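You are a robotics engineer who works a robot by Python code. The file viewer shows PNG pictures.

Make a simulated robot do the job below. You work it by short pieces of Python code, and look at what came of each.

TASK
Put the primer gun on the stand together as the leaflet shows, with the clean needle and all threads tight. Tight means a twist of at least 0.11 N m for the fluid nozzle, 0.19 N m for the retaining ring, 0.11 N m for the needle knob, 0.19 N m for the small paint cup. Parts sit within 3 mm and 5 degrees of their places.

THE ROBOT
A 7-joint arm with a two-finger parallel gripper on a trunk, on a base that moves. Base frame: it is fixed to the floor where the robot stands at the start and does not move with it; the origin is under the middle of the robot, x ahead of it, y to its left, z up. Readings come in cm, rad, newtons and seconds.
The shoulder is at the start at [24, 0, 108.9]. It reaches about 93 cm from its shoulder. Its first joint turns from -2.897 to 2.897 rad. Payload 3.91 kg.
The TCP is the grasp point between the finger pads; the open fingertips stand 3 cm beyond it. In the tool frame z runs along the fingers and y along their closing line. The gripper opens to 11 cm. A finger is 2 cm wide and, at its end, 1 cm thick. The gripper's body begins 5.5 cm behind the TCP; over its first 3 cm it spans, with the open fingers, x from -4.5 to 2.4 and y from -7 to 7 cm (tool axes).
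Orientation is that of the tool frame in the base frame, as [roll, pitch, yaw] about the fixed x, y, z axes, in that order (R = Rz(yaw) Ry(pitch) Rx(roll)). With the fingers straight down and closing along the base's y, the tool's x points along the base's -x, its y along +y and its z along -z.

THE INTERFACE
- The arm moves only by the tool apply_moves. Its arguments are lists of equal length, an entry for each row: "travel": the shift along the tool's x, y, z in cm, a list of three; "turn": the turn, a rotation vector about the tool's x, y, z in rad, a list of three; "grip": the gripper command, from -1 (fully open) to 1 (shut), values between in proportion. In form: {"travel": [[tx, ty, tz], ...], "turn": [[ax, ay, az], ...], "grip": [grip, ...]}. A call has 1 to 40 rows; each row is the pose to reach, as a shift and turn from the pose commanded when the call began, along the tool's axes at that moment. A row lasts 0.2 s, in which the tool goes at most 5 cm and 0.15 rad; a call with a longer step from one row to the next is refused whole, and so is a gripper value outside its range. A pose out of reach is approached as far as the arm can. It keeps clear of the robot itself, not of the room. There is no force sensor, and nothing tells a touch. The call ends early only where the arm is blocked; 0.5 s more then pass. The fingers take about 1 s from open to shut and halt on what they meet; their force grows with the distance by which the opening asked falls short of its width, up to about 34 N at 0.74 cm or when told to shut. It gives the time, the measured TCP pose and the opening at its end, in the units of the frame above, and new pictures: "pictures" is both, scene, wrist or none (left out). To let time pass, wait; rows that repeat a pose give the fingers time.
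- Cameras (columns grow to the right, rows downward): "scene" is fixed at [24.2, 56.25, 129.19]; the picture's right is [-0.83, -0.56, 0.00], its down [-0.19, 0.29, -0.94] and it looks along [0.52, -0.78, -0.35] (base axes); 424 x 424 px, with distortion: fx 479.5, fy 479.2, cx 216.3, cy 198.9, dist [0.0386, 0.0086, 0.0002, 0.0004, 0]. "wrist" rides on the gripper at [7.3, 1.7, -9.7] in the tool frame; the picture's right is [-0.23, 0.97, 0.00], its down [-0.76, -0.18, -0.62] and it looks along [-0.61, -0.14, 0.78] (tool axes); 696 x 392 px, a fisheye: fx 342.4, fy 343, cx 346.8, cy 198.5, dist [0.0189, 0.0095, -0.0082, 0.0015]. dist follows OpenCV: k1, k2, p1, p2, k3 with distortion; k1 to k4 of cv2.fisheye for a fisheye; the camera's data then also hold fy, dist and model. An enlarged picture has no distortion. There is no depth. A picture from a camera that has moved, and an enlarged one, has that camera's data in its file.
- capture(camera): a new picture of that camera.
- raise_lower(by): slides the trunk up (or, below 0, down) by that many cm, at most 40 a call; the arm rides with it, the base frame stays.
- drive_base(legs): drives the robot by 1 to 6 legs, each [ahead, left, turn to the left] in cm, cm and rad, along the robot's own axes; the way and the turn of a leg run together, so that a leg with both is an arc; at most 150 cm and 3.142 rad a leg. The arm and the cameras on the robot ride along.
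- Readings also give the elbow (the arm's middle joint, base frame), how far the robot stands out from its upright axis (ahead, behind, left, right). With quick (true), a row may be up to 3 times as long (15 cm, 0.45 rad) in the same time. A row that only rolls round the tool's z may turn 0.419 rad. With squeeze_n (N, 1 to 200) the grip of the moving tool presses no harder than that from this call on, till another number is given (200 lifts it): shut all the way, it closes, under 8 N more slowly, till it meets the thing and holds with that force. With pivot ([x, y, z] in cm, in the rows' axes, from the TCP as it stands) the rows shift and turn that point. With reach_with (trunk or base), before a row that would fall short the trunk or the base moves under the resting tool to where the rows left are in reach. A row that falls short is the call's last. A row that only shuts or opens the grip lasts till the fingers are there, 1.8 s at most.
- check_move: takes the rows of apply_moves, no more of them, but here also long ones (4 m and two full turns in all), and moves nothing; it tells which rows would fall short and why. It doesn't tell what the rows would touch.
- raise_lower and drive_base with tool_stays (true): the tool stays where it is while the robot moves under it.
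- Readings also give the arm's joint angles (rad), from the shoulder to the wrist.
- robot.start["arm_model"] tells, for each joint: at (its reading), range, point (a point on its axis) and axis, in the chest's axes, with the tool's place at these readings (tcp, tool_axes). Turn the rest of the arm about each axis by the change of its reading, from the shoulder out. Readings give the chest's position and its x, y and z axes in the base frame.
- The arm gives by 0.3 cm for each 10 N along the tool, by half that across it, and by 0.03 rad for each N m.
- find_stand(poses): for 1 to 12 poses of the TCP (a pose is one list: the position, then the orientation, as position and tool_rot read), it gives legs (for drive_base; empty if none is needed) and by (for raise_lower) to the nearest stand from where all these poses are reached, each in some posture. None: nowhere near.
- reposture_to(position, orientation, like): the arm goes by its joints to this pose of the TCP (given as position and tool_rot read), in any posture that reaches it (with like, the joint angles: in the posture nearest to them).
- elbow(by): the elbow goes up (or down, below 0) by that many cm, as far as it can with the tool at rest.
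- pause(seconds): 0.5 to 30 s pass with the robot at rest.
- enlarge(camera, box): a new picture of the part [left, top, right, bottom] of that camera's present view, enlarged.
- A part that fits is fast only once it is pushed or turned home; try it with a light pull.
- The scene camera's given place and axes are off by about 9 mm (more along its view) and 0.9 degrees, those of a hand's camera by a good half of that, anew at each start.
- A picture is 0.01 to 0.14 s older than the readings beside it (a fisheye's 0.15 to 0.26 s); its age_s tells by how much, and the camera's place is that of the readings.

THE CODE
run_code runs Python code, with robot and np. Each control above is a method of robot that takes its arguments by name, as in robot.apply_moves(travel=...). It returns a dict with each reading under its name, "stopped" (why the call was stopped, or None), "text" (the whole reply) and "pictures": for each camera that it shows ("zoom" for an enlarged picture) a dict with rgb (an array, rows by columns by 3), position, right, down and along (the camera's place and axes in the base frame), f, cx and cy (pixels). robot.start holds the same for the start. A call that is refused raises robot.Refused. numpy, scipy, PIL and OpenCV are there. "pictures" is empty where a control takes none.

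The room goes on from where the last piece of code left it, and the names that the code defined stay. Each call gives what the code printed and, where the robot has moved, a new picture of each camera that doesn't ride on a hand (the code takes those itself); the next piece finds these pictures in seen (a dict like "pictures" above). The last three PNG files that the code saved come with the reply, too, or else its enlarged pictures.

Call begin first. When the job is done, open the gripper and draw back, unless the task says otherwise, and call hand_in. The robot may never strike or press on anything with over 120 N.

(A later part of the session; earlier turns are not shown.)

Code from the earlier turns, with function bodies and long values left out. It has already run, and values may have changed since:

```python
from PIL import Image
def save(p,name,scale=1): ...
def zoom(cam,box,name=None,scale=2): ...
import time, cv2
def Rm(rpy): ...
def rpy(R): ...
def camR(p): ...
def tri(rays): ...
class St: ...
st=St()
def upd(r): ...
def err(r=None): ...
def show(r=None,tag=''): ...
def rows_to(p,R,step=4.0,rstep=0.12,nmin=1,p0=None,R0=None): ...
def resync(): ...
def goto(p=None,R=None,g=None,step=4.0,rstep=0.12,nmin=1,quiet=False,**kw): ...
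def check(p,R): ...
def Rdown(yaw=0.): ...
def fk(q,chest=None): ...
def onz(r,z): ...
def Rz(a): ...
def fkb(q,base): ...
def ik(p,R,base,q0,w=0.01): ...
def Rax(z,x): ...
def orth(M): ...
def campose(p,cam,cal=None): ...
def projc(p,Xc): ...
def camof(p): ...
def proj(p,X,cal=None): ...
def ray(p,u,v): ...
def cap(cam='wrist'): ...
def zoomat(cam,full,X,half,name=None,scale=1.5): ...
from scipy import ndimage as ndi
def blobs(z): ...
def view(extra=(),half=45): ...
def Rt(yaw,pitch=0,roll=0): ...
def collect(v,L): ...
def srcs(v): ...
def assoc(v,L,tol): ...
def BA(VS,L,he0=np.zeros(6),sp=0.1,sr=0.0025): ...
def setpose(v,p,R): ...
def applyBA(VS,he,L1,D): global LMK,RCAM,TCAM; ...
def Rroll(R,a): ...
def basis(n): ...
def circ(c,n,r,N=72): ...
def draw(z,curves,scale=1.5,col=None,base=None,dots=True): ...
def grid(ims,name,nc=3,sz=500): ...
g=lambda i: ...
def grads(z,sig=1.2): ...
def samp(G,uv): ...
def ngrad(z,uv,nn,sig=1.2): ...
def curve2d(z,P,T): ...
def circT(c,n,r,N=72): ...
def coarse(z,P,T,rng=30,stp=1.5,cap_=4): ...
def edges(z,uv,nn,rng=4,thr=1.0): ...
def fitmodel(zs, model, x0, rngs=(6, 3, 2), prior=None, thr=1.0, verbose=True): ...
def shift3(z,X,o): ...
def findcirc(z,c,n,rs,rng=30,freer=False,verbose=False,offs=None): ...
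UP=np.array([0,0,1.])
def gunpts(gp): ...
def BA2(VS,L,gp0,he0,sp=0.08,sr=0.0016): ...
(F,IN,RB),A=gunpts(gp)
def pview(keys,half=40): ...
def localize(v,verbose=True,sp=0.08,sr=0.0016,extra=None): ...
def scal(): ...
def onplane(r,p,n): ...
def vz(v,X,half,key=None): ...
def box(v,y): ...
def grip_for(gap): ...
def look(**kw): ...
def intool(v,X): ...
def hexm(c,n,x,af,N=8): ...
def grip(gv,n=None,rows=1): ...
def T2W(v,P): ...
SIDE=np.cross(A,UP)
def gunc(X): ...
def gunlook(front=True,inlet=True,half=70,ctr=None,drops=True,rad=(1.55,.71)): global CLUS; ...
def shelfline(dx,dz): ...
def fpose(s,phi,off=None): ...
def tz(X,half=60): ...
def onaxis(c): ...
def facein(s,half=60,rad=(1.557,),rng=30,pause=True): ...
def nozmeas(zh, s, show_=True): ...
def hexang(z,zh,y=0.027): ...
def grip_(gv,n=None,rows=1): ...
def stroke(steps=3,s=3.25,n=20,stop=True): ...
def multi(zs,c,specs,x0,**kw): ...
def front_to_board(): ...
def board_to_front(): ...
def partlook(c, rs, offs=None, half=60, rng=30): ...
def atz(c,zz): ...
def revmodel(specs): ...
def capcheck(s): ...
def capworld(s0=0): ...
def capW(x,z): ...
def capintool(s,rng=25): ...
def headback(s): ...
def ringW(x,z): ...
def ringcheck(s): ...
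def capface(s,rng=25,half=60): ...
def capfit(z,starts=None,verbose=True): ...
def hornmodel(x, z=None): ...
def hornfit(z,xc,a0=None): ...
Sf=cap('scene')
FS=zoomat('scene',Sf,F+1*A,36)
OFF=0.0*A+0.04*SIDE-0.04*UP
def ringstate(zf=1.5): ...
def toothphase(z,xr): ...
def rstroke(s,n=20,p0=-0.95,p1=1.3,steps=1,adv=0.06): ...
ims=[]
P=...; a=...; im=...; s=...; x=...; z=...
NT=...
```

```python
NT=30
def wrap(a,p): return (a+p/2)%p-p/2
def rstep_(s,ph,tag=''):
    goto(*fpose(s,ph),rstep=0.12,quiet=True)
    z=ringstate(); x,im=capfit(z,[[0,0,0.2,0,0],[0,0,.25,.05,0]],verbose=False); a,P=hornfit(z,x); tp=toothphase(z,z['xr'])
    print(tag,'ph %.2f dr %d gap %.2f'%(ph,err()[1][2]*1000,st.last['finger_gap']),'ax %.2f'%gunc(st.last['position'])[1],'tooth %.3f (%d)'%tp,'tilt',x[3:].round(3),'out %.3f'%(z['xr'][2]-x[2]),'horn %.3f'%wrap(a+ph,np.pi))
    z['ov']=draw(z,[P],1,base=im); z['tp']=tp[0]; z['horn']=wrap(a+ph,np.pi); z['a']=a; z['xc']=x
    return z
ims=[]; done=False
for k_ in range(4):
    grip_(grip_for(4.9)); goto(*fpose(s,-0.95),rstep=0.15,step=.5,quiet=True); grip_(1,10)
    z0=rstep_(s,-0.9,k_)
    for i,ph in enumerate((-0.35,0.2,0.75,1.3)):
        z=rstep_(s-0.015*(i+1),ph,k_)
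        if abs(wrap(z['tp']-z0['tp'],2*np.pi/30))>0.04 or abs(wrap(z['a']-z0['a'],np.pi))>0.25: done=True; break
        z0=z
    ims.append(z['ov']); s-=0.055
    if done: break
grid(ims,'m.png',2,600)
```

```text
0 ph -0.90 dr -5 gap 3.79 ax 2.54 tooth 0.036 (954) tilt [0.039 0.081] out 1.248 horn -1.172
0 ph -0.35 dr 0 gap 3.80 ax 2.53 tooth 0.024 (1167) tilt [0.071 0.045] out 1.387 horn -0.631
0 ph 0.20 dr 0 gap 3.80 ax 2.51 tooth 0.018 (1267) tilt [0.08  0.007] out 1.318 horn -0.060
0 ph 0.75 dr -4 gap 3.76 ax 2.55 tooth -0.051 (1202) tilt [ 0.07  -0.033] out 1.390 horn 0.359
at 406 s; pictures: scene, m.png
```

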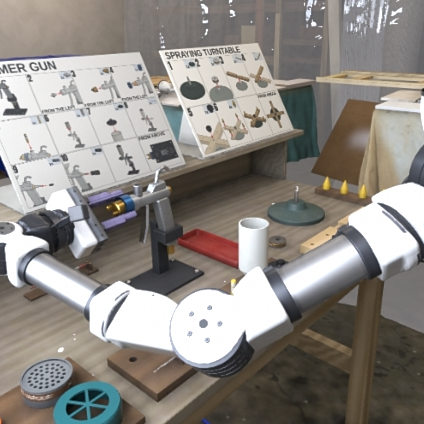

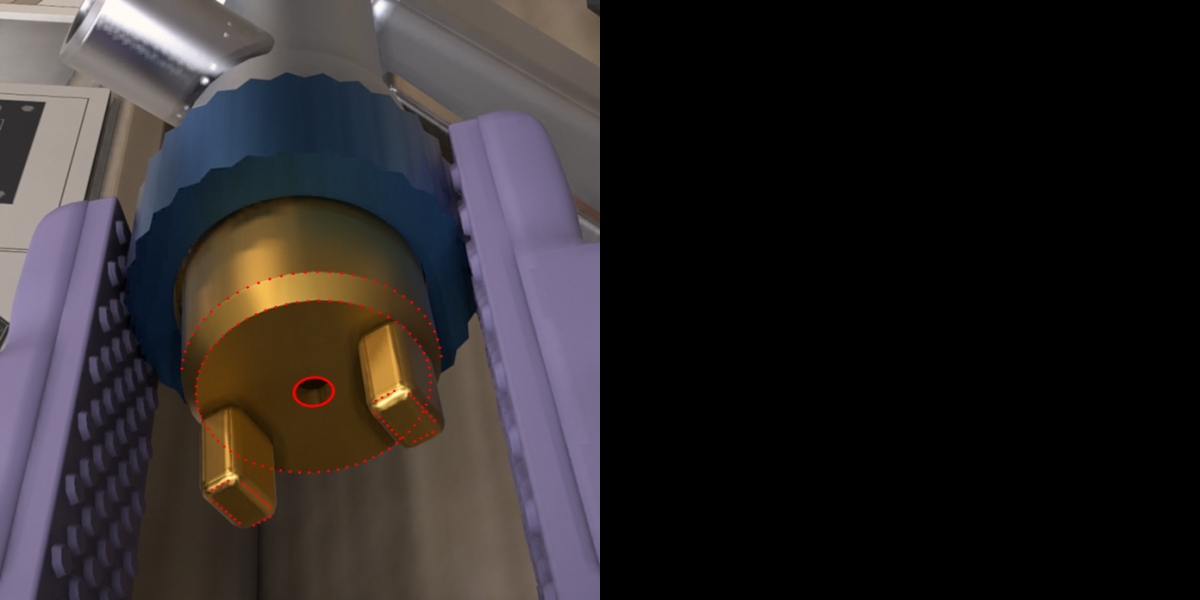

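```python
ims=[]
z=rstep_(s-0.0,1.0); z=rstep_(s-0.01,1.3); ims.append(z['ov'])
done=False
for k_ in range(3):
    s-=0.04
    grip_(grip_for(4.9)); goto(*fpose(s,-0.95),rstep=0.15,step=.5,quiet=True); grip_(1,12)
    z0=rstep_(s,-0.9,k_)
    for i,ph in enumerate((-0.45,0,0.45,0.9,1.3)):
        z=rstep_(s-0.012*(i+1),ph,k_)
        if abs(wrap(z['a']-z0['a'],np.pi))>0.27: done=True; break
        z0=z
    ims.append(z['ov'])
    if done: break
grid(ims,'m.png',2,600)
```

```text
ph 1.00 dr 1 gap 3.76 ax 2.52 tooth -0.050 (1032) tilt [ 0.062 -0.04 ] out 1.338 horn 0.639
 ph 1.30 dr 0 gap 3.76 ax 2.52 tooth -0.050 (1076) tilt [ 0.042 -0.056] out 1.280 horn 0.961
0 ph -0.90 dr -6 gap 3.82 ax 2.47 tooth 0.104 (860) tilt [0.035 0.061] out 1.296 horn 1.039
0 ph -0.45 dr 0 gap 3.82 ax 2.46 tooth 0.101 (895) tilt [0.037 0.032] out 1.336 horn 1.424
0 ph 0.00 dr -1 gap 3.82 ax 2.45 tooth 0.095 (1169) tilt [0.061 0.028] out 1.299 horn -1.215
0 ph 0.45 dr 1 gap 3.82 ax 2.43 tooth 0.082 (1271) tilt [ 0.065 -0.   ] out 1.351 horn -0.770
0 ph 0.90 dr 0 gap 3.82 ax 2.32 tooth 0.081 (975) tilt [ 0.051 -0.026] out 1.331 horn -0.348
0 ph 1.30 dr -1 gap 3.84 ax 2.31 tooth 0.055 (1236) tilt [ 0.031 -0.042] out 1.318 horn 0.021
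1 ph -0.90 dr -4 gap 3.85 ax 2.23 tooth 0.005 (977) tilt [0.027 0.045] out 1.313 horn 0.020
1 ph -0.45 dr -5 gap 3.88 ax 2.22 tooth 0.005 (1008) tilt [0.044 0.029] out 1.341 horn 0.428
1 ph 0.00 dr -1 gap 3.86 ax 2.21 tooth 0.005 (1252) tilt [0.048 0.014] out 1.338 horn 0.921
1 ph 0.45 dr -3 gap 3.89 ax 2.20 tooth 0.007 (1133) tilt [ 0.047 -0.004] out 1.303 horn 1.343
1 ph 0.90 dr -1 gap 3.88 ax 2.21 tooth 0.001 (1229) tilt [ 0.034 -0.015] out 1.341 horn -1.353
1 ph 1.30 dr -3 gap 3.87 ax 2.21 tooth 0.001 (1387) tilt [ 0.027 -0.027] out 1.347 horn -0.983
2 ph -0.90 dr 0 gap 3.82 ax 2.44 tooth -0.064 (821) tilt [0.015 0.027] out 1.354 horn -0.955
2 ph -0.45 dr -2 gap 3.82 ax 2.42 tooth -0.058 (981) tilt [0.028 0.02 ] out 1.362 horn -0.491
2 ph 0.00 dr 0 gap 3.85 ax 2.42 tooth 0.061 (1200) tilt [0.031 0.002] out 1.347 horn -0.111
2 ph 0.45 dr 0 gap 3.84 ax 2.41 tooth 0.061 (1283) tilt [ 0.033 -0.003] out 1.357 horn 0.294
2 ph 0.90 dr 0 gap 3.86 ax 2.44 tooth 0.058 (1082) tilt [ 0.029 -0.006] out 1.381 horn 0.764
2 ph 1.30 dr -5 gap 3.86 ax 2.44 tooth 0.052 (1230) tilt [ 0.021 -0.01 ] out 1.348 horn 1.199
at 453 s; pictures: scene, m.png
```

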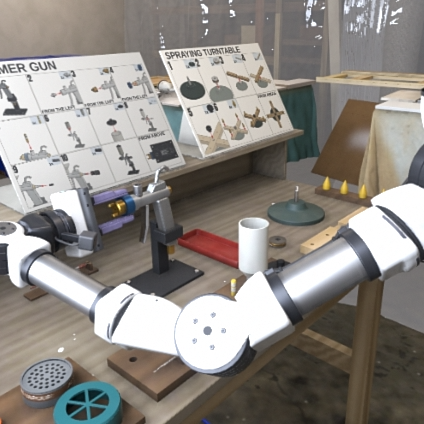

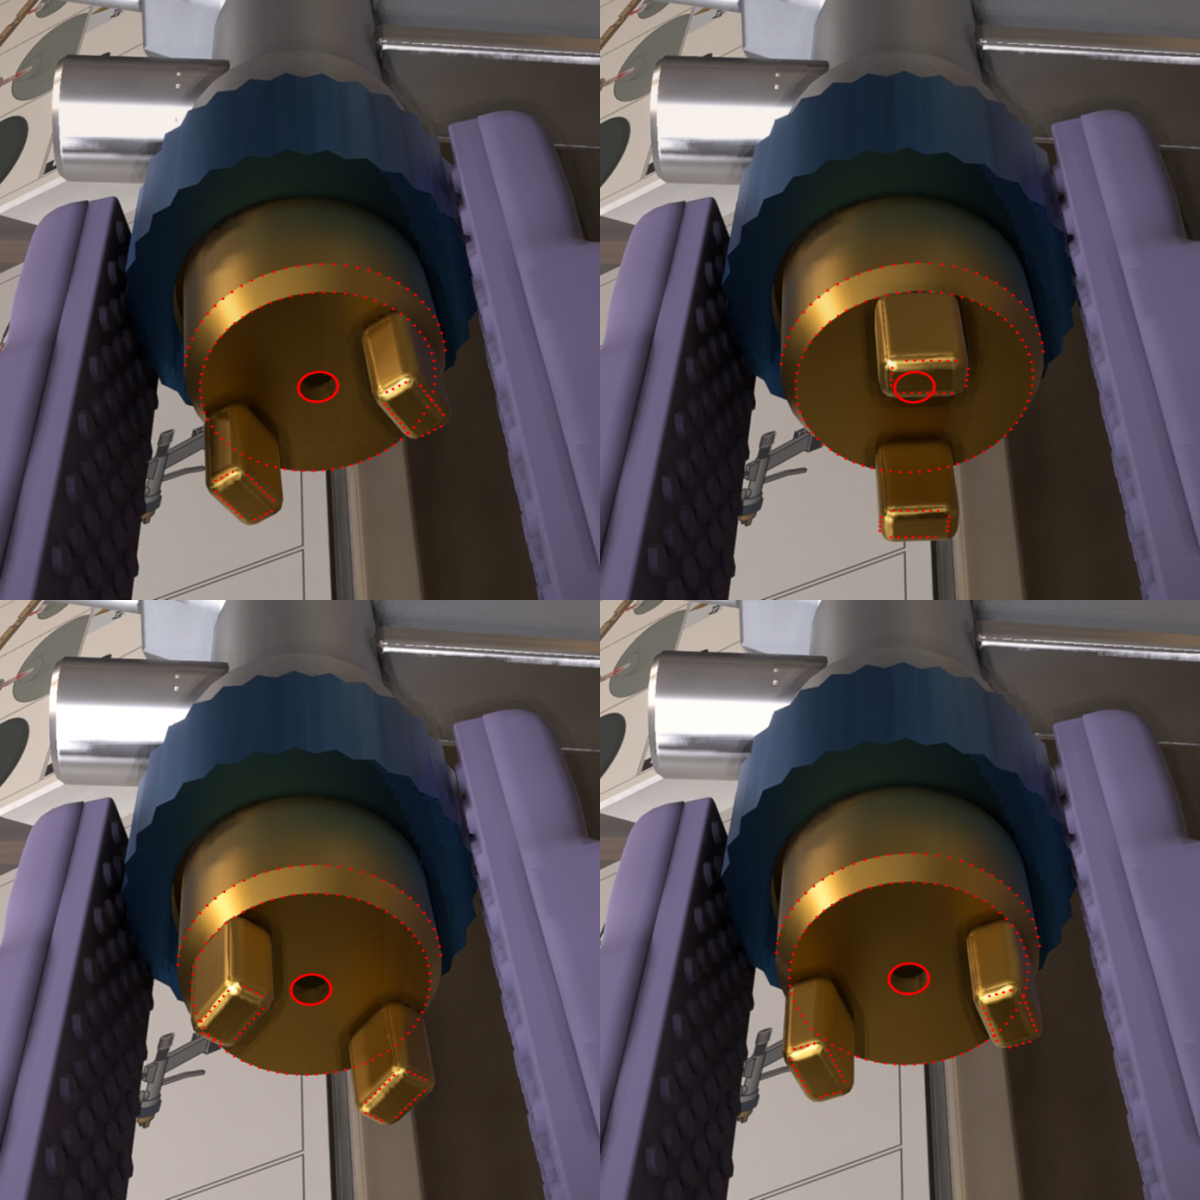

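```python
ims=[]; done=False
for k_ in range(2):
    s-=0.04
    grip_(grip_for(4.9)); goto(*fpose(s,-0.95),rstep=0.15,step=.5,quiet=True); grip_(1,14)
    z0=rstep_(s,-0.9,k_)
    phs=(-0.4,0.1,0.5,0.9,1.3) if k_==0 else np.arange(-0.7,1.31,0.2)
    for i,ph in enumerate(phs):
        z=rstep_(s-0.02*(ph+.9),ph,k_)
        if abs(wrap(z['a']-z0['a'],np.pi))>0.16 or err()[1][2]<-0.009: done=True; break
        z0=z
    ims.append(z['ov'])
    if done: break
grid(ims,'m.png',2,600)
```

```text
0 ph -0.90 dr -6 gap 3.77 ax 2.37 tooth 0.008 (743) tilt [0.012 0.013] out 1.364 horn 1.273
0 ph -0.40 dr -6 gap 3.74 ax 2.36 tooth 0.030 (1212) tilt [0.014 0.008] out 1.503 horn -1.370
0 ph 0.10 dr -4 gap 3.74 ax 2.35 tooth 0.035 (1282) tilt [0.014 0.003] out 1.486 horn -0.877
0 ph 0.50 dr -3 gap 3.74 ax 2.34 tooth 0.040 (1198) tilt [ 0.008 -0.   ] out 1.409 horn -0.484
0 ph 0.90 dr -13 gap 3.77 ax 2.29 tooth -0.043 (1161) tilt [0.005 0.002] out 1.387 horn -0.184
at 468 s; pictures: scene, m.png
```

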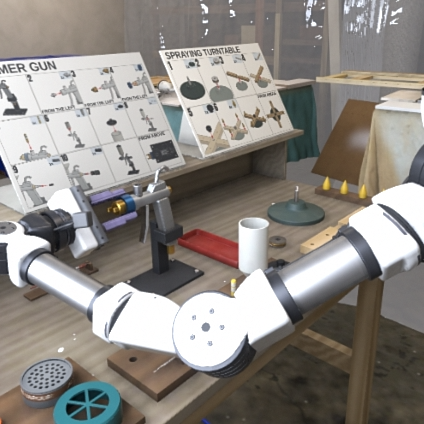

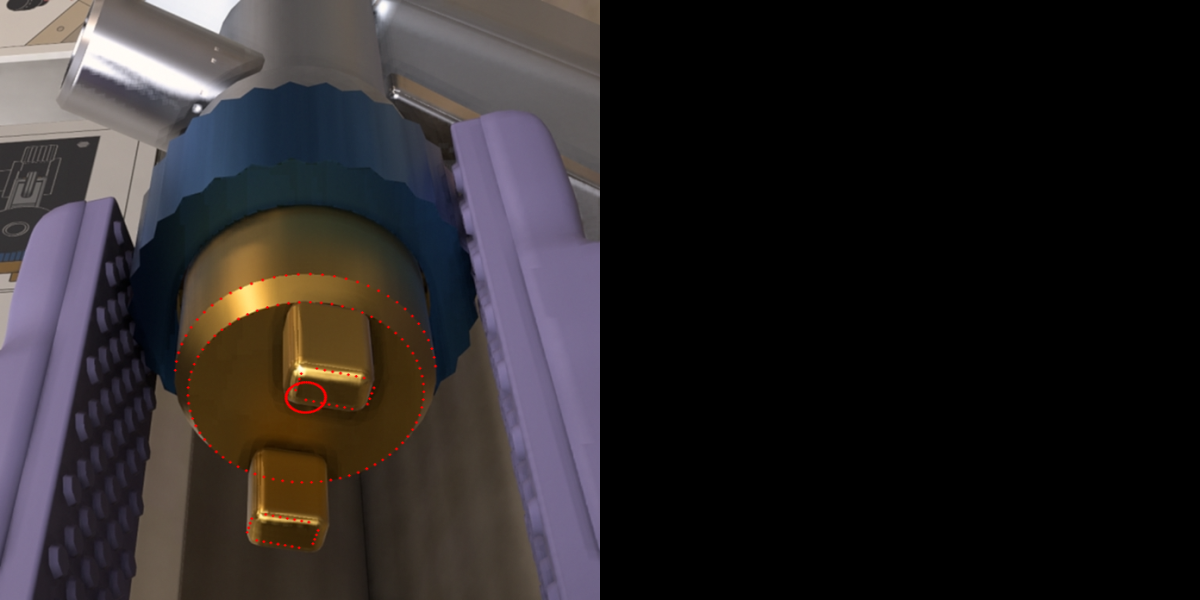

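```python
s=gunc(st.p-OFF)[1]
z=rstep_(s,1.0)
grip_(1,20)
z=rstep_(s,1.1); z=rstep_(s,1.2); z=rstep_(s,1.3)
Image.fromarray(z['ov']).save('m.png')
```

```text
ph 1.00 dr -12 gap 3.86 ax 2.40 tooth 0.059 (1128) tilt [ 0.006 -0.001] out 1.400 horn -0.309
 ph 1.10 dr -10 gap 3.85 ax 2.36 tooth -0.046 (1073) tilt [ 0.005 -0.002] out 1.398 horn -0.186
 ph 1.20 dr -8 gap 3.85 ax 2.33 tooth 0.057 (1287) tilt [ 0.003 -0.002] out 1.427 horn -0.302
 ph 1.30 dr -4 gap 3.71 ax 2.34 tooth -0.037 (1286) tilt [ 0.001 -0.   ] out 1.339 horn -0.305
at 474 s; pictures: scene, m.png
```

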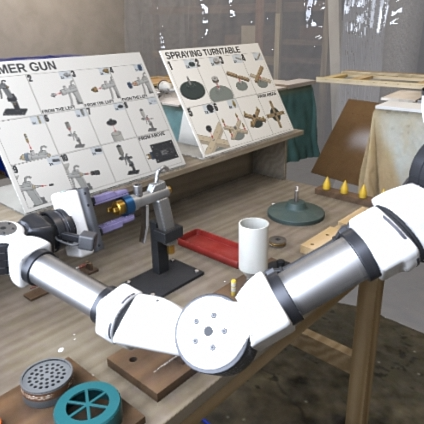

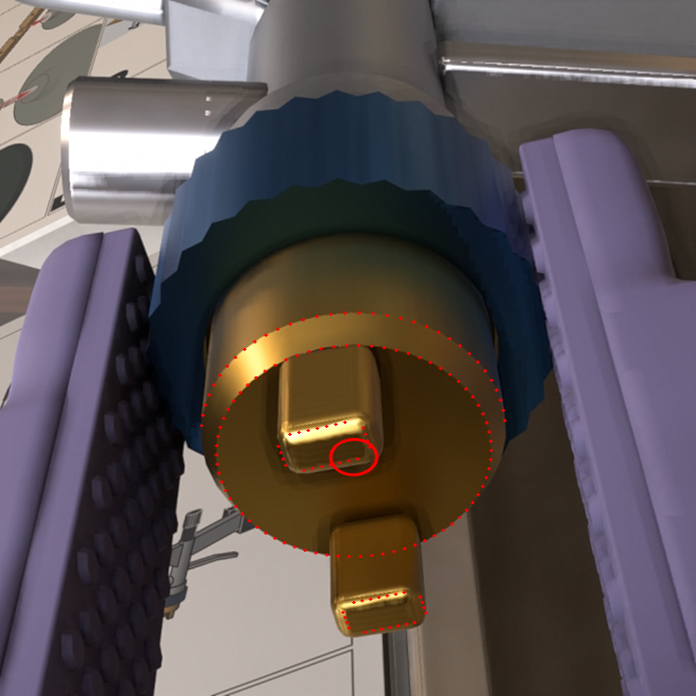

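```python
grip_(grip_for(4.9)); goto(*fpose(4.3,-0.2),rstep=0.15,step=.5,quiet=True)
HD=[0.96,0.25,0.39,1.0]
def hornmodel(x,z=None,hd=None):
    d,tu,tw,h=hd if hd is not None else HD
    n=np.array([x[3],x[4],1]);n/=np.linalg.norm(n); u=np.array([-np.sin(x[5]),np.cos(x[5]),0]); u-=n*(u@n);u/=np.linalg.norm(u); w=np.cross(n,u)
    Ps=[];Ts=[]; C=TCAM if z is None else campose(z,camof(z))[0]
    for sg in (1,-1):
        c=x[:3]+sg*d*u; dv=C-c
        for dirn,ext,oth,oe in ((u,tu,w,tw),(w,tw,u,tu)):
            for e in (1,-1):
                facing=e*(dv@dirn)>ext
                for t in np.linspace(-oe+.12,oe-.12,8):
                    if facing: Ps.append(c+e*ext*dirn+t*oth);Ts.append(oth)       # foot of a seen side
                    else: Ps.append(c-(h-.04)*n+e*(ext-.01)*dirn+t*oth);Ts.append(oth)  # top outline of a hidden side
        for eu in (1,-1):
            for ew in (1,-1):
                if (eu*(dv@u)>tu)!=(ew*(dv@w)>tw):
                    for t in np.linspace(.15,.8,8): Ps.append(c+eu*(tu-.015)*u+ew*(tw-.015)*w-t*n);Ts.append(n)
    return np.array(Ps),np.array(Ts)
def hornfit(z,xc,a0=None):
    angs=np.arange(-np.pi/2,np.pi/2,0.015) if a0 is None else a0+np.arange(-.3,.3,.01)
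    sc=[]
    for a in angs:
        uv,nn=curve2d(z,*hornmodel(np.r_[xc,a])); sc.append(np.minimum(ngrad(z,uv[None],nn[None],1.2),2).mean())
    a=angs[np.argmax(sc)]; angs=a+np.arange(-.03,.03,.002); sc=[]
    for a in angs:
        uv,nn=curve2d(z,*hornmodel(np.r_[xc,a])); sc.append(np.minimum(ngrad(z,uv[None],nn[None],2.0),2).mean())
    a=angs[np.argmax(sc)]
    return a,hornmodel(np.r_[xc,a])[0]
def hornlook(s,ph):
    robot.pause(seconds=.5); z=tz([0,0,s-2.2],70)
    x,im=capfit(z,[[0,0,s-2.24,0,0]],verbose=False); a,P=hornfit(z,x)
    m=revmodel([(0,1.389,.1),(0,1.91,-.3),(1.74,1.91,.4)])
    xr=fitmodel([z],m,np.r_[x[:3]+[0,0,1.42],0,0],rngs=(8,6,4,3),prior=lambda x:x[3:]*2000,verbose=False,thr=.3); tp=toothphase(z,xr)
    ph=ph+err()[1][2]
    print('cap',x.round(3),'horn world %.3f'%wrap(a+ph,np.pi),'tooth world %.3f'%wrap(tp[0]+ph,2*np.pi/30),'gap',st.last['finger_gap'])
    z['ov']=draw(z,[P],1,base=im); z['xc']=x; z['a']=a; return z
z1=hornlook(4.3,-0.2)
goto(*fpose(4.3,-0.7),quiet=True); z2=hornlook(4.3,-0.7)
goto(*fpose(4.3,0.3),quiet=True); z3=hornlook(4.3,0.3)
grid([z1['ov'],z2['ov'],z3['ov']],'m.png',3,640)
```

```text
cap [ 0.031 -0.009  2.007  0.006  0.   ] horn world -0.278 tooth world -0.008 gap 4.93
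cap [-0.061 -0.015  2.039  0.004 -0.001] horn world -0.288 tooth world -0.101 gap 4.93
cap [ 0.039 -0.027  2.015  0.006  0.002] horn world -0.235 tooth world 0.006 gap 4.93
at 483 s; pictures: scene, m.png
```

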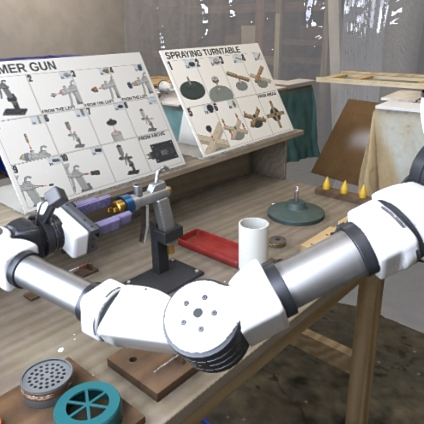

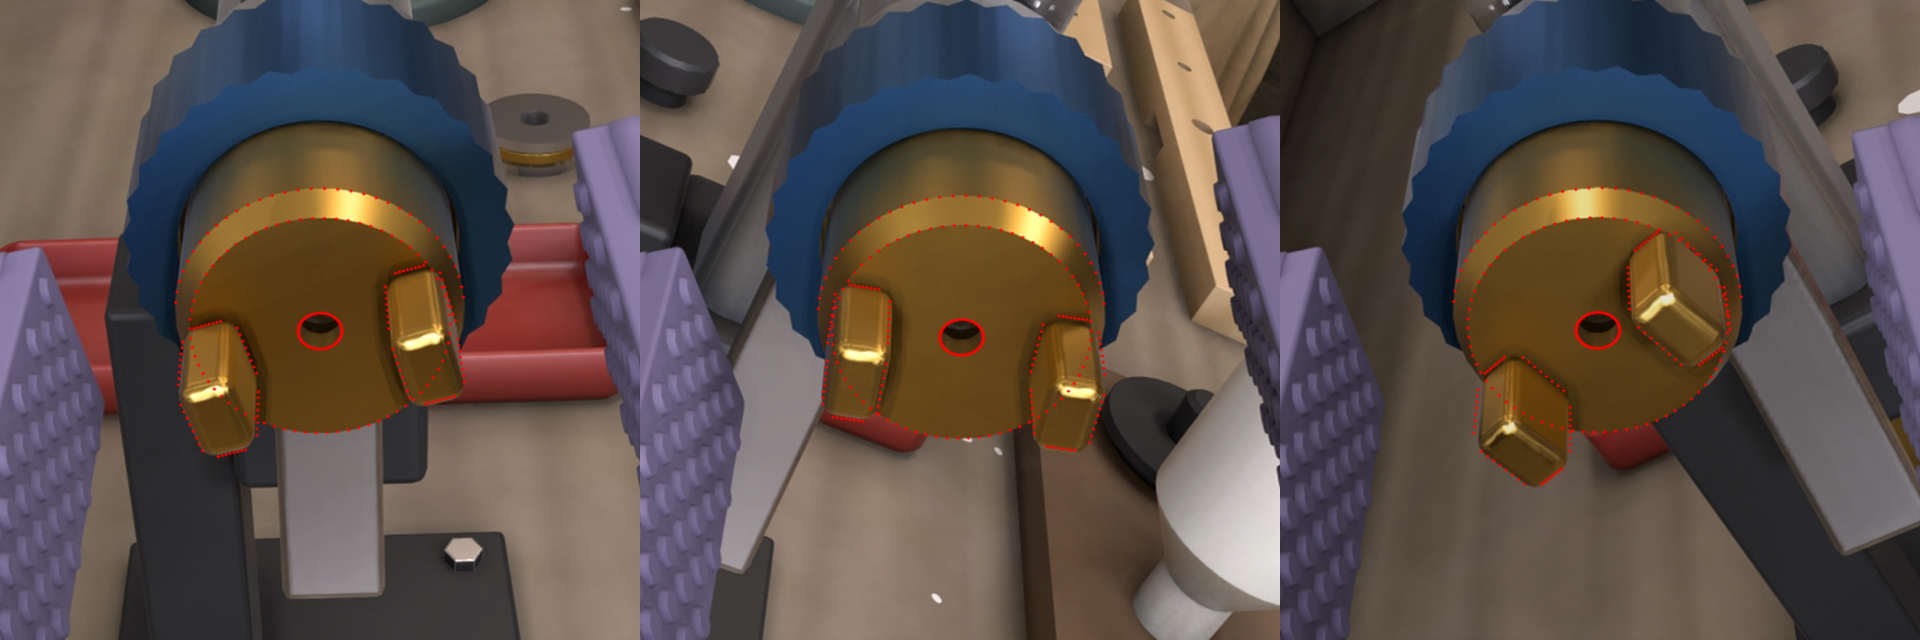

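```python
from scipy.optimize import minimize
Zs=[(z1,-0.2),(z2,-0.7),(z3,0.3)]
def hs(y):
    t=0
    for z,ph in Zs:
        uv,nn=curve2d(z,*hornmodel(np.r_[z['xc'],y[0]-ph],None,y[1:])); t+=np.minimum(ngrad(z,uv[None],nn[None],2.0),2.5).mean()
    return -t
best=None
for y0 in ([-.25,.955,.225,.35,1.0],[-.25,.96,.21,.33,.97],[-.24,.97,.23,.36,1.02]):
    r_=minimize(hs,y0,method='Nelder-Mead',options=dict(initial_simplex=np.vstack([y0,np.array(y0)+np.eye(5)*0.015]),maxfev=500)); print(r_.x,r_.fun)
    if best is None or r_.fun<best.fun: best=r_
HD=list(best.x[1:])
ims=[]
for z,ph in Zs:
    a,P=hornfit(z,z['xc']); print(a+ph); ims.append(draw(z,[P],1)[200:600,150:550])
grid(ims,'m.png',3,600)
```

```text
[-0.252  0.956  0.249  0.336  1.028] -7.143135868680152
[-0.242  0.955  0.246  0.347  1.035] -7.18642159080804
[-0.249  0.955  0.246  0.352  1.038] -7.180996664676108
-0.2887963267949063
-0.23979632679490948
-0.2447963267949032
at 483 s; pictures: m.png
```

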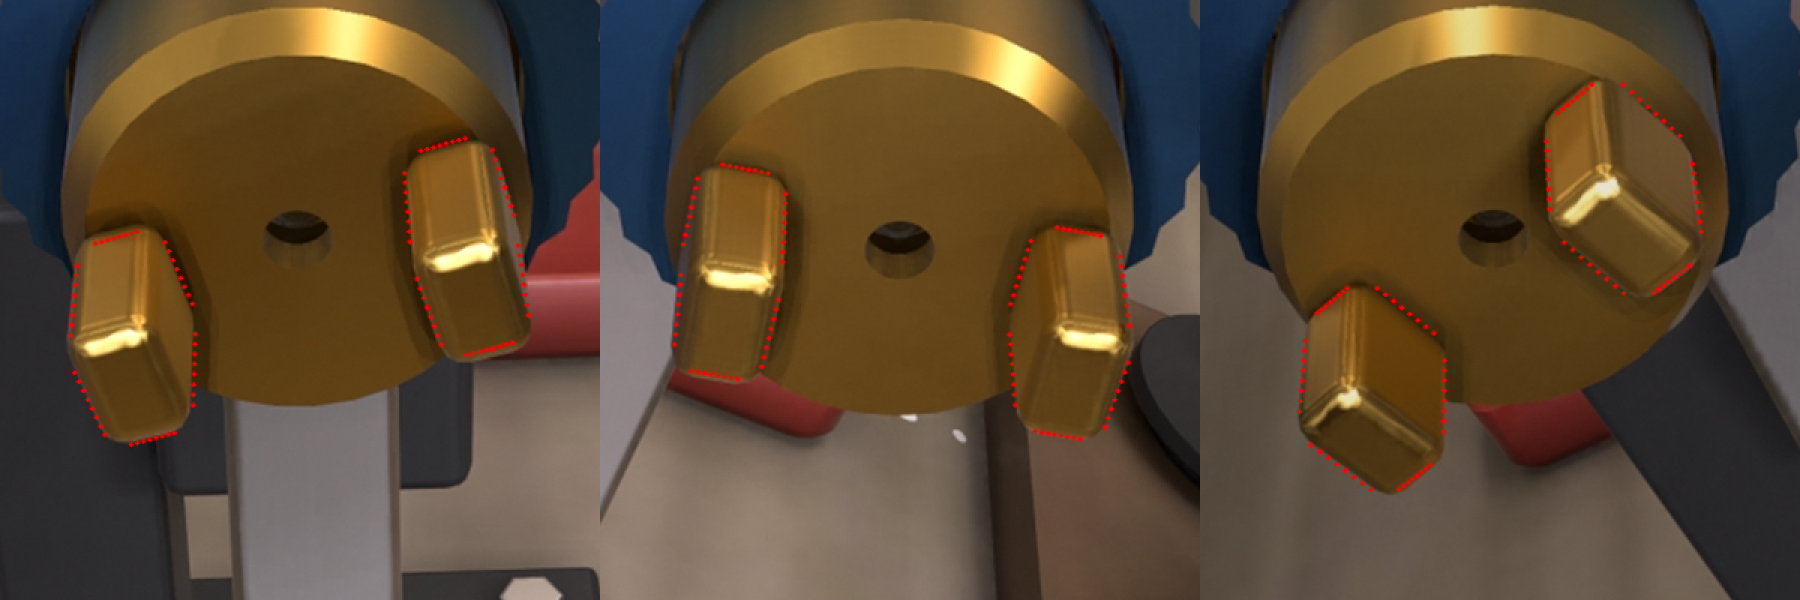

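```python
SR_=2.33
goto(*fpose(SR_,0.3),step=.5,quiet=True); grip_(1,30)
z=rstep_(SR_,0.3); z=rstep_(SR_,0.2); z=rstep_(SR_,0.1); z=rstep_(SR_+.01,-0.3)
grip_(grip_for(4.9))
goto(*fpose(4.2,-0.5),step=.5,quiet=True)
za=hornlook(4.2,-0.5)
Image.fromarray(za['ov']).save('m.png')
```

```text
ph 0.30 dr -4 gap 3.72 ax 2.31 tooth -0.082 (1259) tilt [0.008 0.002] out 1.432 horn -0.231
 ph 0.20 dr 26 gap 3.73 ax 2.35 tooth -0.015 (1212) tilt [0.006 0.008] out 1.429 horn -0.259
 ph 0.10 dr 19 gap 3.79 ax 2.33 tooth 0.086 (1189) tilt [0.005 0.007] out 1.411 horn -0.274
 ph -0.30 dr 19 gap 3.76 ax 2.27 tooth 0.065 (1002) tilt [0.003 0.004] out 1.424 horn -0.262
cap [0.081 0.107 1.881 0.005 0.005] horn world -0.245 tooth world 0.028 gap 4.94
at 493 s; pictures: scene, m.png
```

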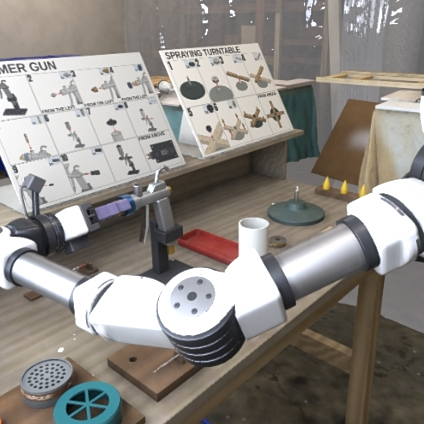

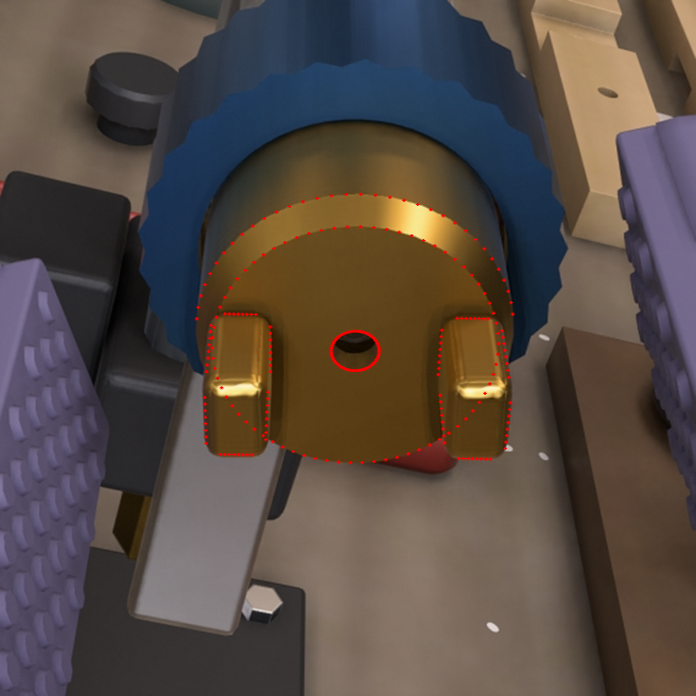

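```python
OFF=OFF+st.R@[0.06,0.07,0]
goto(*fpose(4.05,-0.25),step=.5,quiet=True)
za=hornlook(4.05,-0.25)
grip_(1,8)
za=hornlook(4.05,-0.25); ims=[za['ov']]
for ph in (-0.15,-0.05):
    goto(*fpose(4.05,ph),rstep=0.05); za=hornlook(4.05,ph); ims.append(za['ov'])
grid(ims,'m.png',3,600)
```

```text
cap [ 0.02  -0.067  1.738  0.004  0.002] horn world -0.266 tooth world -0.025 gap 4.94
cap [0.012 0.019 1.758 0.004 0.005] horn world -0.288 tooth world -0.023 gap 2.64
 t 498.2 pos [85.55, 0.65, 95.95] dp [-0.07 -0.09 -0.1 ] dr(tool) [ 0.002  0.    -0.006] gap 2.62 q [-1.077, 1.134, 1.201, 1.047, 0.55, 1.717, 1.342] elb [52.01, 16.97, 95.47] 
cap [0.053 0.018 1.744 0.005 0.002] horn world -0.257 tooth world -0.016 gap 2.62
 t 499.4 pos [85.64, 0.65, 95.94] dp [ 0.02 -0.09 -0.11] dr(tool) [ 0.002  0.001 -0.009] gap 2.6 q [-1.07, 1.126, 1.18, 1.044, 0.565, 1.724, 1.428] elb [51.85, 16.98, 95.09] 
cap [-0.034  0.024  1.721  0.007  0.   ] horn world -0.234 tooth world -0.016 gap 2.6
at 500 s; pictures: scene, m.png
```

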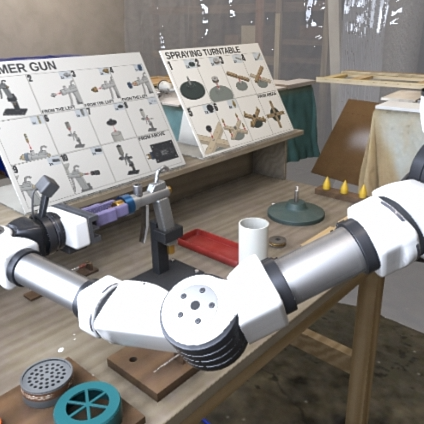

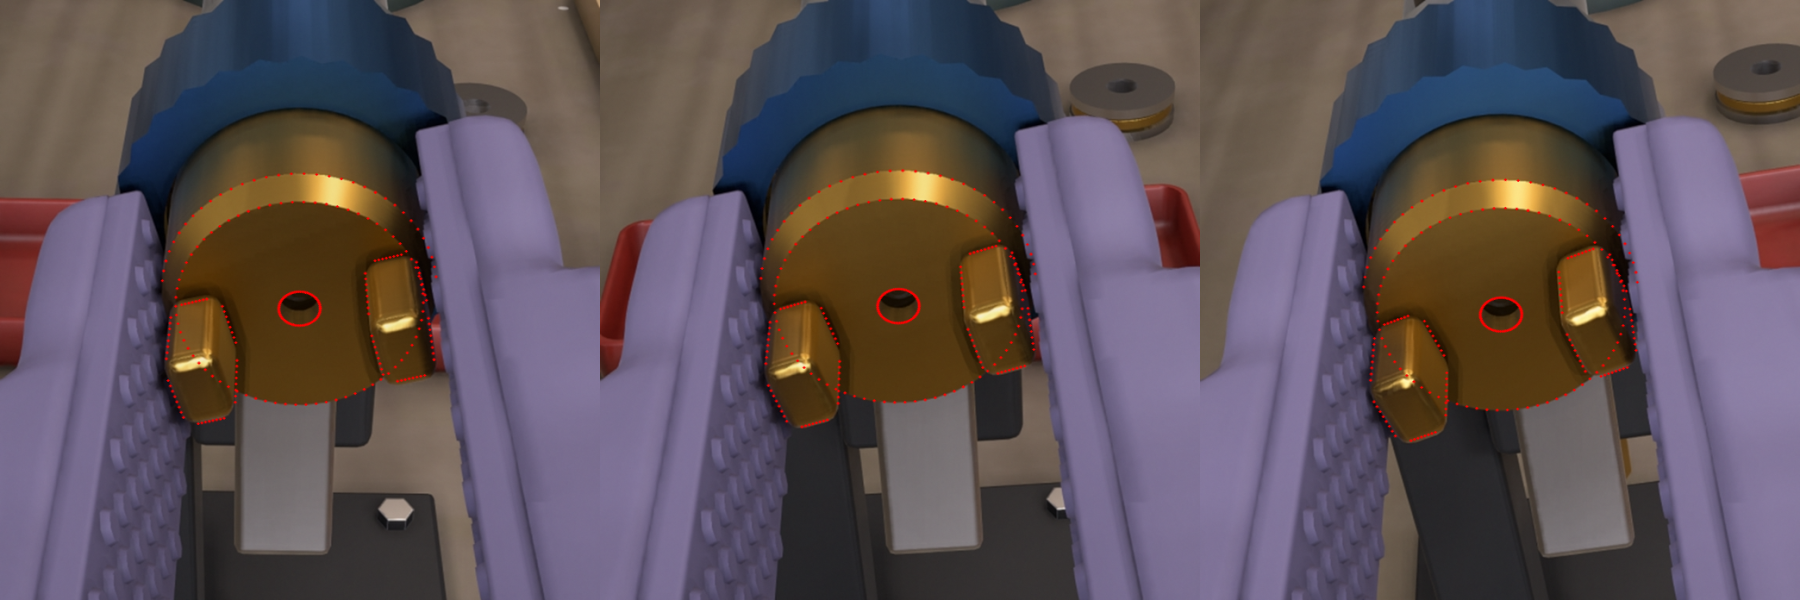

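```python
grip_(grip_for(4.9))
OFF=0.04*SIDE-0.04*UP
SR_=2.15
goto(*fpose(SR_,0.3),step=.5,quiet=True); grip_(1,200); robot.pause(seconds=1)
def rq(s,ph,rstep=0.12,**kw):
    goto(*fpose(s,ph),rstep=rstep,quiet=True,**kw)
    z=ringstate(s-.8); tp=toothphase(z,z['xr']); d=err()[1][2]
    print('ph %.3f dr %d gap %.2f q7 %.3f'%(ph,d*1000,st.last['finger_gap'],st.last['joint angles'][6]),'tooth world %.3f'%wrap(tp[0]+ph+d,2*np.pi/30)); return z
for ph in (0.3,0.27,0.24,0.21,0.18,0.12,0.05): z=rq(SR_,ph)
save(z,'m.png')
```

```text
ph 0.300 dr -4 gap 3.72 q7 1.728 tooth world -0.004
ph 0.270 dr 14 gap 3.72 q7 1.717 tooth world -0.008
ph 0.240 dr 20 gap 3.73 q7 1.693 tooth world -0.006
ph 0.210 dr 25 gap 3.71 q7 1.672 tooth world -0.013
ph 0.180 dr 29 gap 3.70 q7 1.649 tooth world -0.022
ph 0.120 dr 23 gap 3.75 q7 1.588 tooth world -0.021
ph 0.050 dr 15 gap 3.82 q7 1.517 tooth world -0.026
at 511 s; pictures: scene, m.png
```

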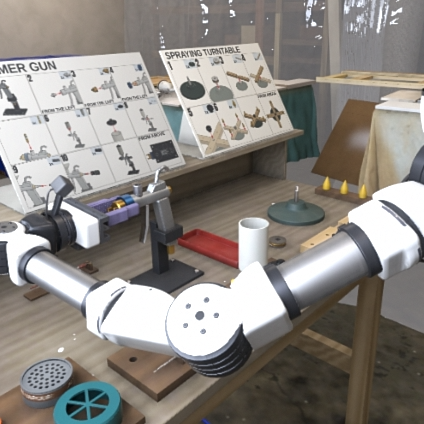

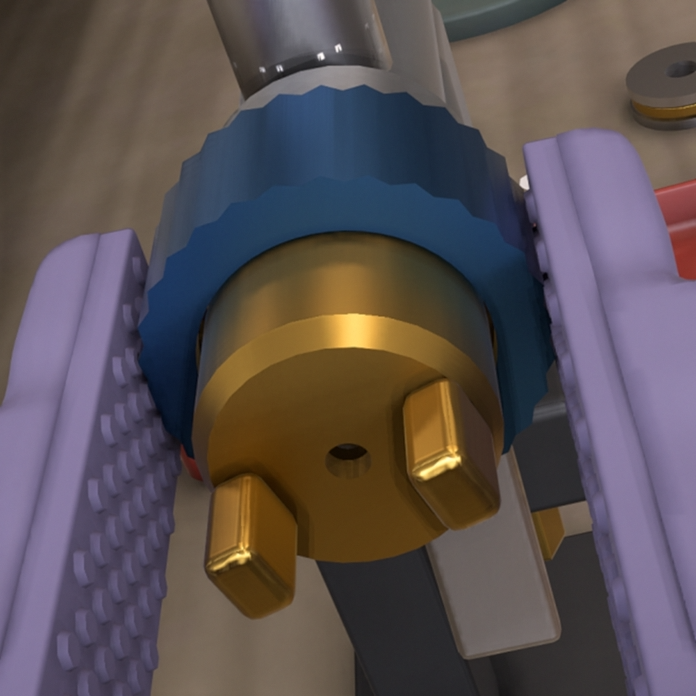

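```python
grip_(grip_for(4.9))
goto(*fpose(SR_,0.3),step=.5,quiet=True); robot.pause(seconds=.5)
zr0=tz([0,0,3],80); 
grip_(1,200); robot.pause(seconds=1)
zr1=tz([0,0,3],80)
rq(SR_,0.2); zr2=tz([0,0,3],80)
for i in range(2):
    r=robot.pause(seconds=20); upd(r); show()
zr3=tz([0,0,3],80)
def flow(za,zb,boxes):
    out=[]
    ga=cv2.cvtColor(za['rgb'],cv2.COLOR_RGB2GRAY).astype(np.float32); gb=cv2.cvtColor(zb['rgb'],cv2.COLOR_RGB2GRAY).astype(np.float32)
    for (x0,y0,x1,y1) in boxes:
        res=cv2.matchTemplate(gb[y0-20:y1+20,x0-20:x1+20],ga[y0:y1,x0:x1],cv2.TM_CCOEFF_NORMED); res=cv2.resize(res,None,fx=10,fy=10,interpolation=cv2.INTER_CUBIC)
        _,mx,_,l=cv2.minMaxLoc(res); out.append((round((l[0]+.5)/10-20.5,2),round((l[1]+.5)/10-20.5,2),round(mx,2)))
    return out
grid([zr1['rgb'],zr2['rgb'],zr3['rgb']],'m.png',3,696)
```

```text
ph 0.200 dr 19 gap 3.71 q7 1.665 tooth world -0.034
 t 536.7 pos [85.32, -1.26, 96.07] dp [-0.09 -0.11  0.1 ] dr(tool) [0.002 0.001 0.009] gap 3.7 q [-1.065, 1.077, 1.131, 1.11, 0.621, 1.691, 1.653] elb [51.92, 16.19, 93.74] 
 t 556.7 pos [85.32, -1.26, 96.07] dp [-0.09 -0.11  0.1 ] dr(tool) [0.001 0.002 0.008] gap 3.7 q [-1.065, 1.077, 1.131, 1.108, 0.621, 1.691, 1.653] elb [51.92, 16.19, 93.74]
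at 557 s; pictures: scene
```

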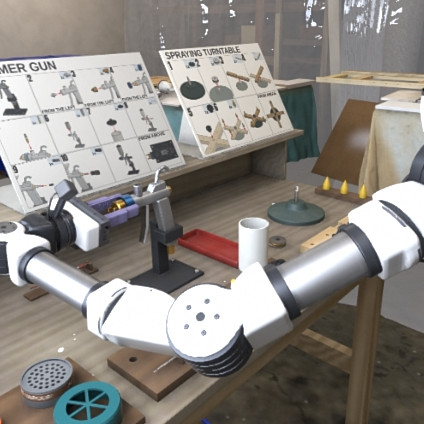

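```python
grip_(grip_for(4.9))
goto(*fpose(SR_,0.0),quiet=True); goto(*fpose(SR_,0.3),quiet=True); robot.pause(seconds=.5)
zr4=tz([0,0,3],80)
grid([zr0['rgb'],zr4['rgb'],zr2['rgb'],zr3['rgb']],'m.png',2,696)
```

```text
at 560 s; pictures: scene, m.png
```

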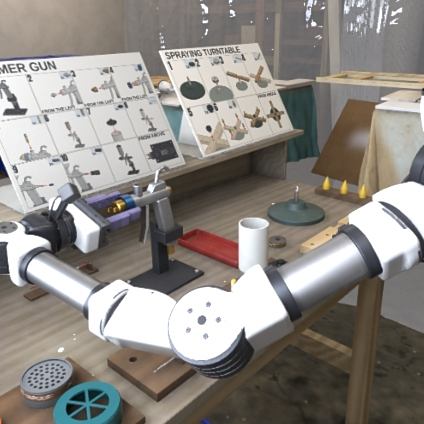

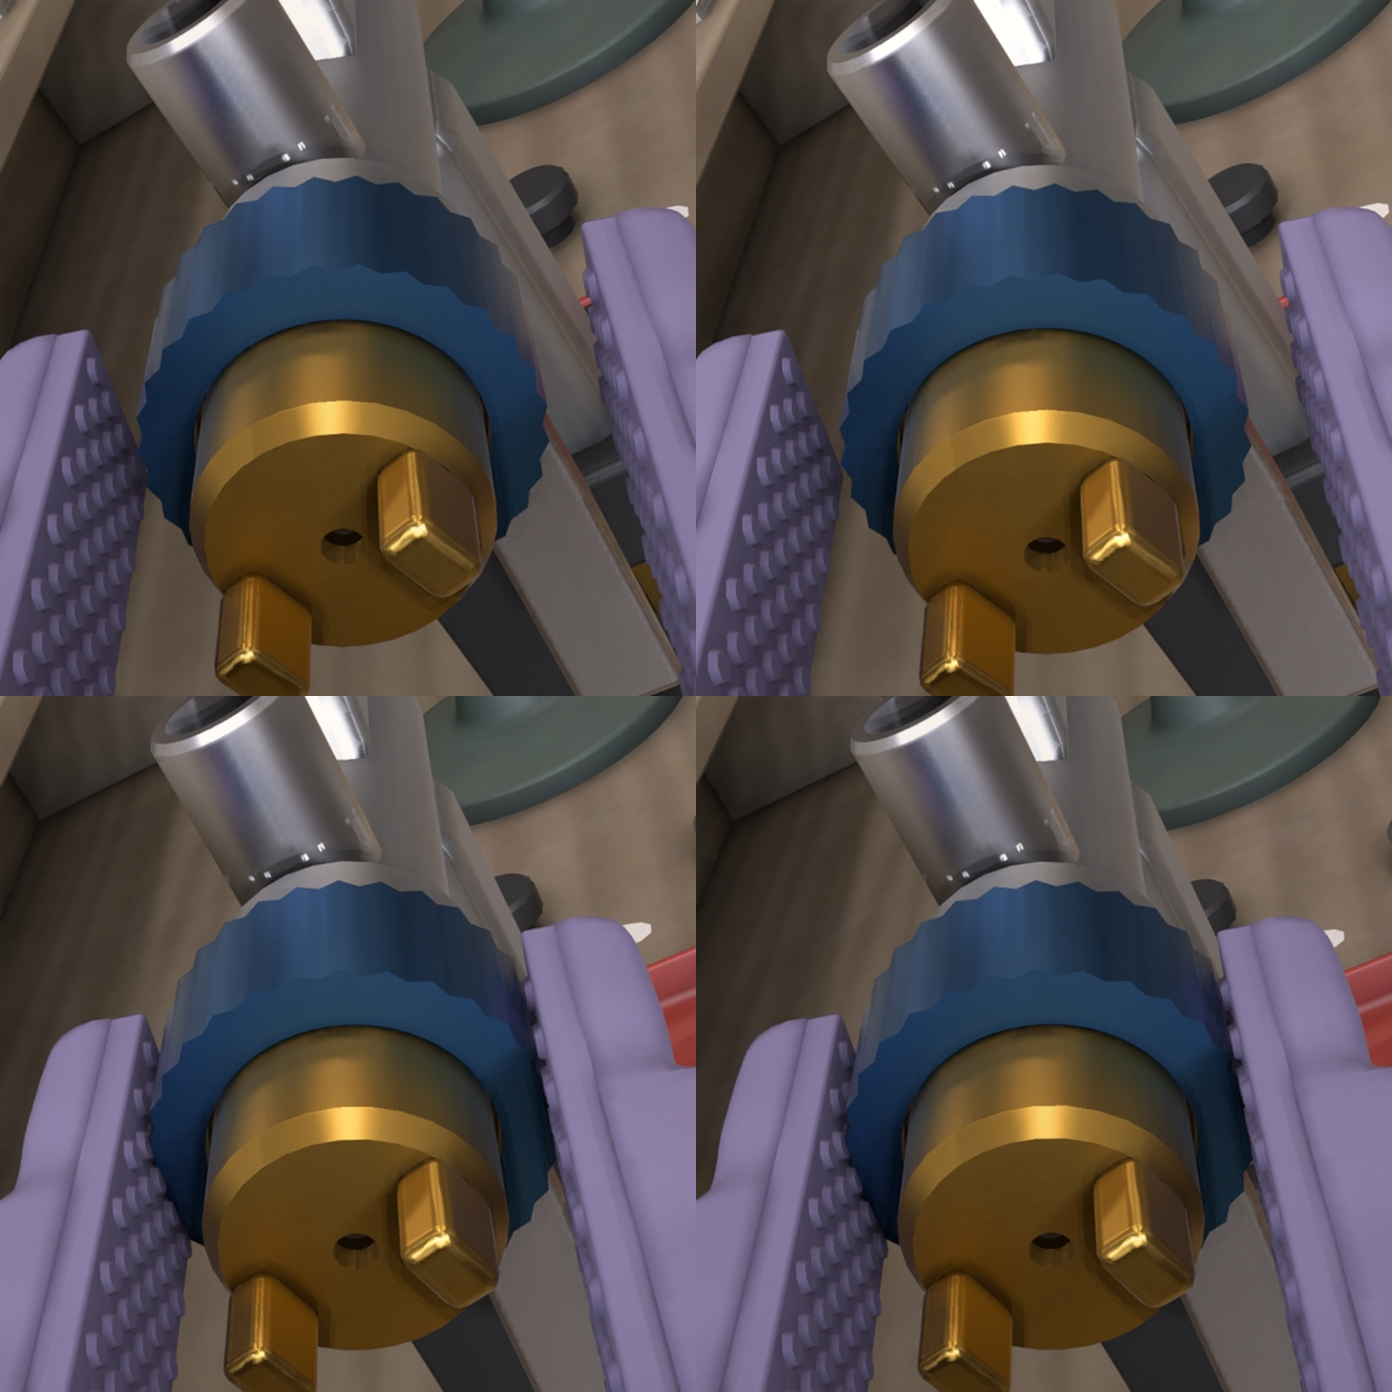

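```python
OFF=0.04*SIDE-0.04*UP+0.03*A
goto(*fpose(4.0,-0.25),step=.5,quiet=True)
za=hornlook(4.0,-0.25)
grip_(1,20)
za=hornlook(4.0,-0.25); ims=[za['ov']]
for ph in (-0.21,-0.17,-0.12,-0.07):
    goto(*fpose(4.0,ph),rstep=0.05,quiet=True); print('dr',err()[1][2].round(3),end=' '); za=hornlook(4.0,ph)
ims.append(za['ov'])
grid(ims,'m.png',2,696)
```

```text
cap [0.053 0.013 1.767 0.002 0.005] horn world -0.290 tooth world 0.102 gap 4.93
cap [0.046 0.028 1.75  0.003 0.005] horn world -0.286 tooth world 0.104 gap 2.62
dr -0.012 cap [0.042 0.028 1.75  0.007 0.006] horn world -0.250 tooth world -0.077 gap 2.62
dr -0.012 cap [0.046 0.027 1.751 0.004 0.003] horn world -0.275 tooth world -0.046 gap 2.61
dr -0.005 cap [0.05  0.03  1.736 0.008 0.002] horn world -0.268 tooth world -0.019 gap 2.6
dr -0.006 cap [0.042 0.029 1.741 0.003 0.002] horn world -0.266 tooth world -0.005 gap 2.59
at 568 s; pictures: scene, m.png
```

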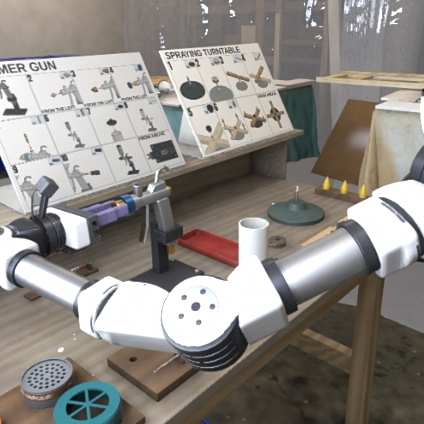

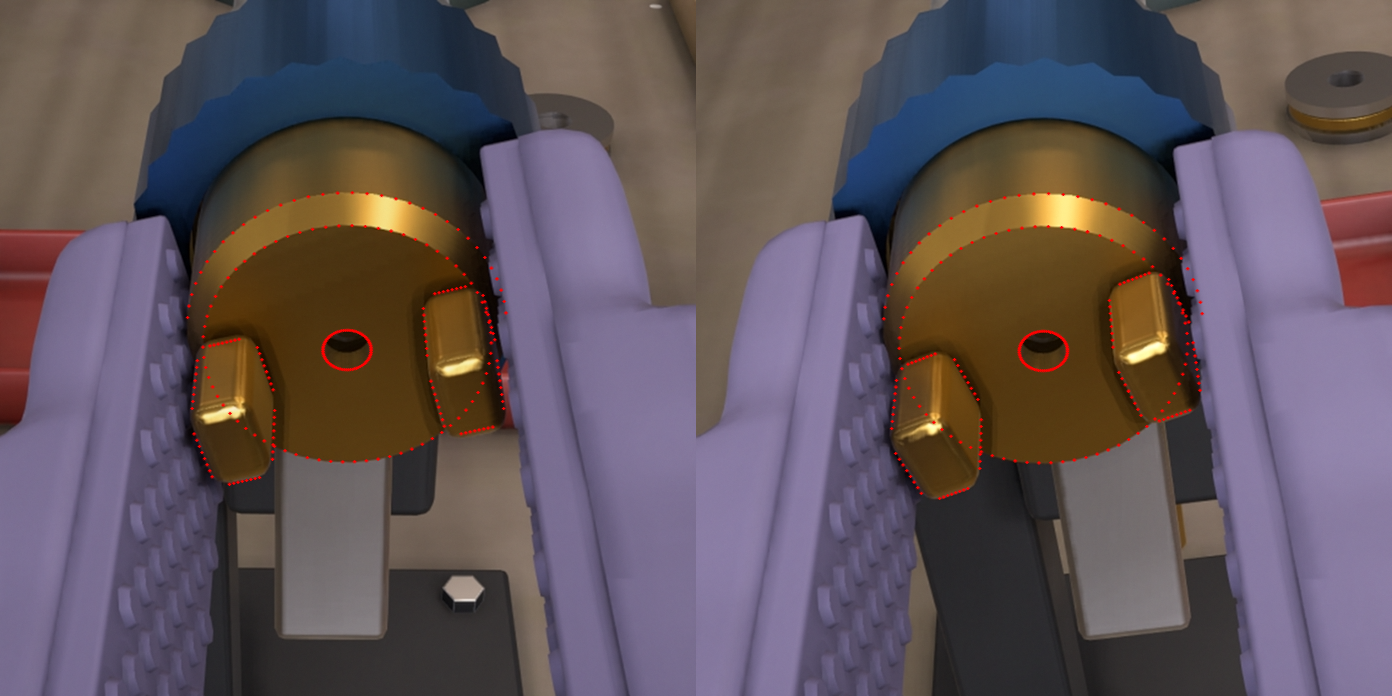

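```python
grip_(grip_for(3.6))
goto(*fpose(5.35,-1.05),step=.5,rstep=.15,quiet=True)
za=hornlook(5.35,-1.05); ims=[za['ov']]
grip_(1,15); za=hornlook(5.35,-1.05)
grip_(1,200); print('dr',err()[1][2].round(3),end=' '); za=hornlook(5.35,-1.05); ims.append(za['ov'])
for ph in (-1.01,-0.96,-0.9):
    goto(*fpose(5.35,ph),rstep=0.05,quiet=True); print('dr',err()[1][2].round(3),end=' '); za=hornlook(5.35,ph)
ims.append(za['ov'])
grid(ims,'m.png',3,600)
```

```text
cap [ 0.074 -0.033  3.062  0.006 -0.001] horn world -0.245 tooth world -0.039 gap 3.55
cap [ 0.046  0.02   3.104 -0.001 -0.006] horn world -0.252 tooth world -0.035 gap 2.14
dr -0.008 cap [ 0.044  0.02   3.113 -0.    -0.003] horn world -0.253 tooth world -0.037 gap 2.13
dr -0.021 cap [ 0.064  0.024  3.092  0.    -0.   ] horn world -0.252 tooth world -0.038 gap 2.15
dr -0.025 cap [0.059 0.025 3.08  0.001 0.002] horn world -0.249 tooth world -0.046 gap 2.2
dr -0.02 cap [0.055 0.025 3.087 0.002 0.001] horn world -0.250 tooth world -0.039 gap 2.28
at 577 s; pictures: scene, m.png
```

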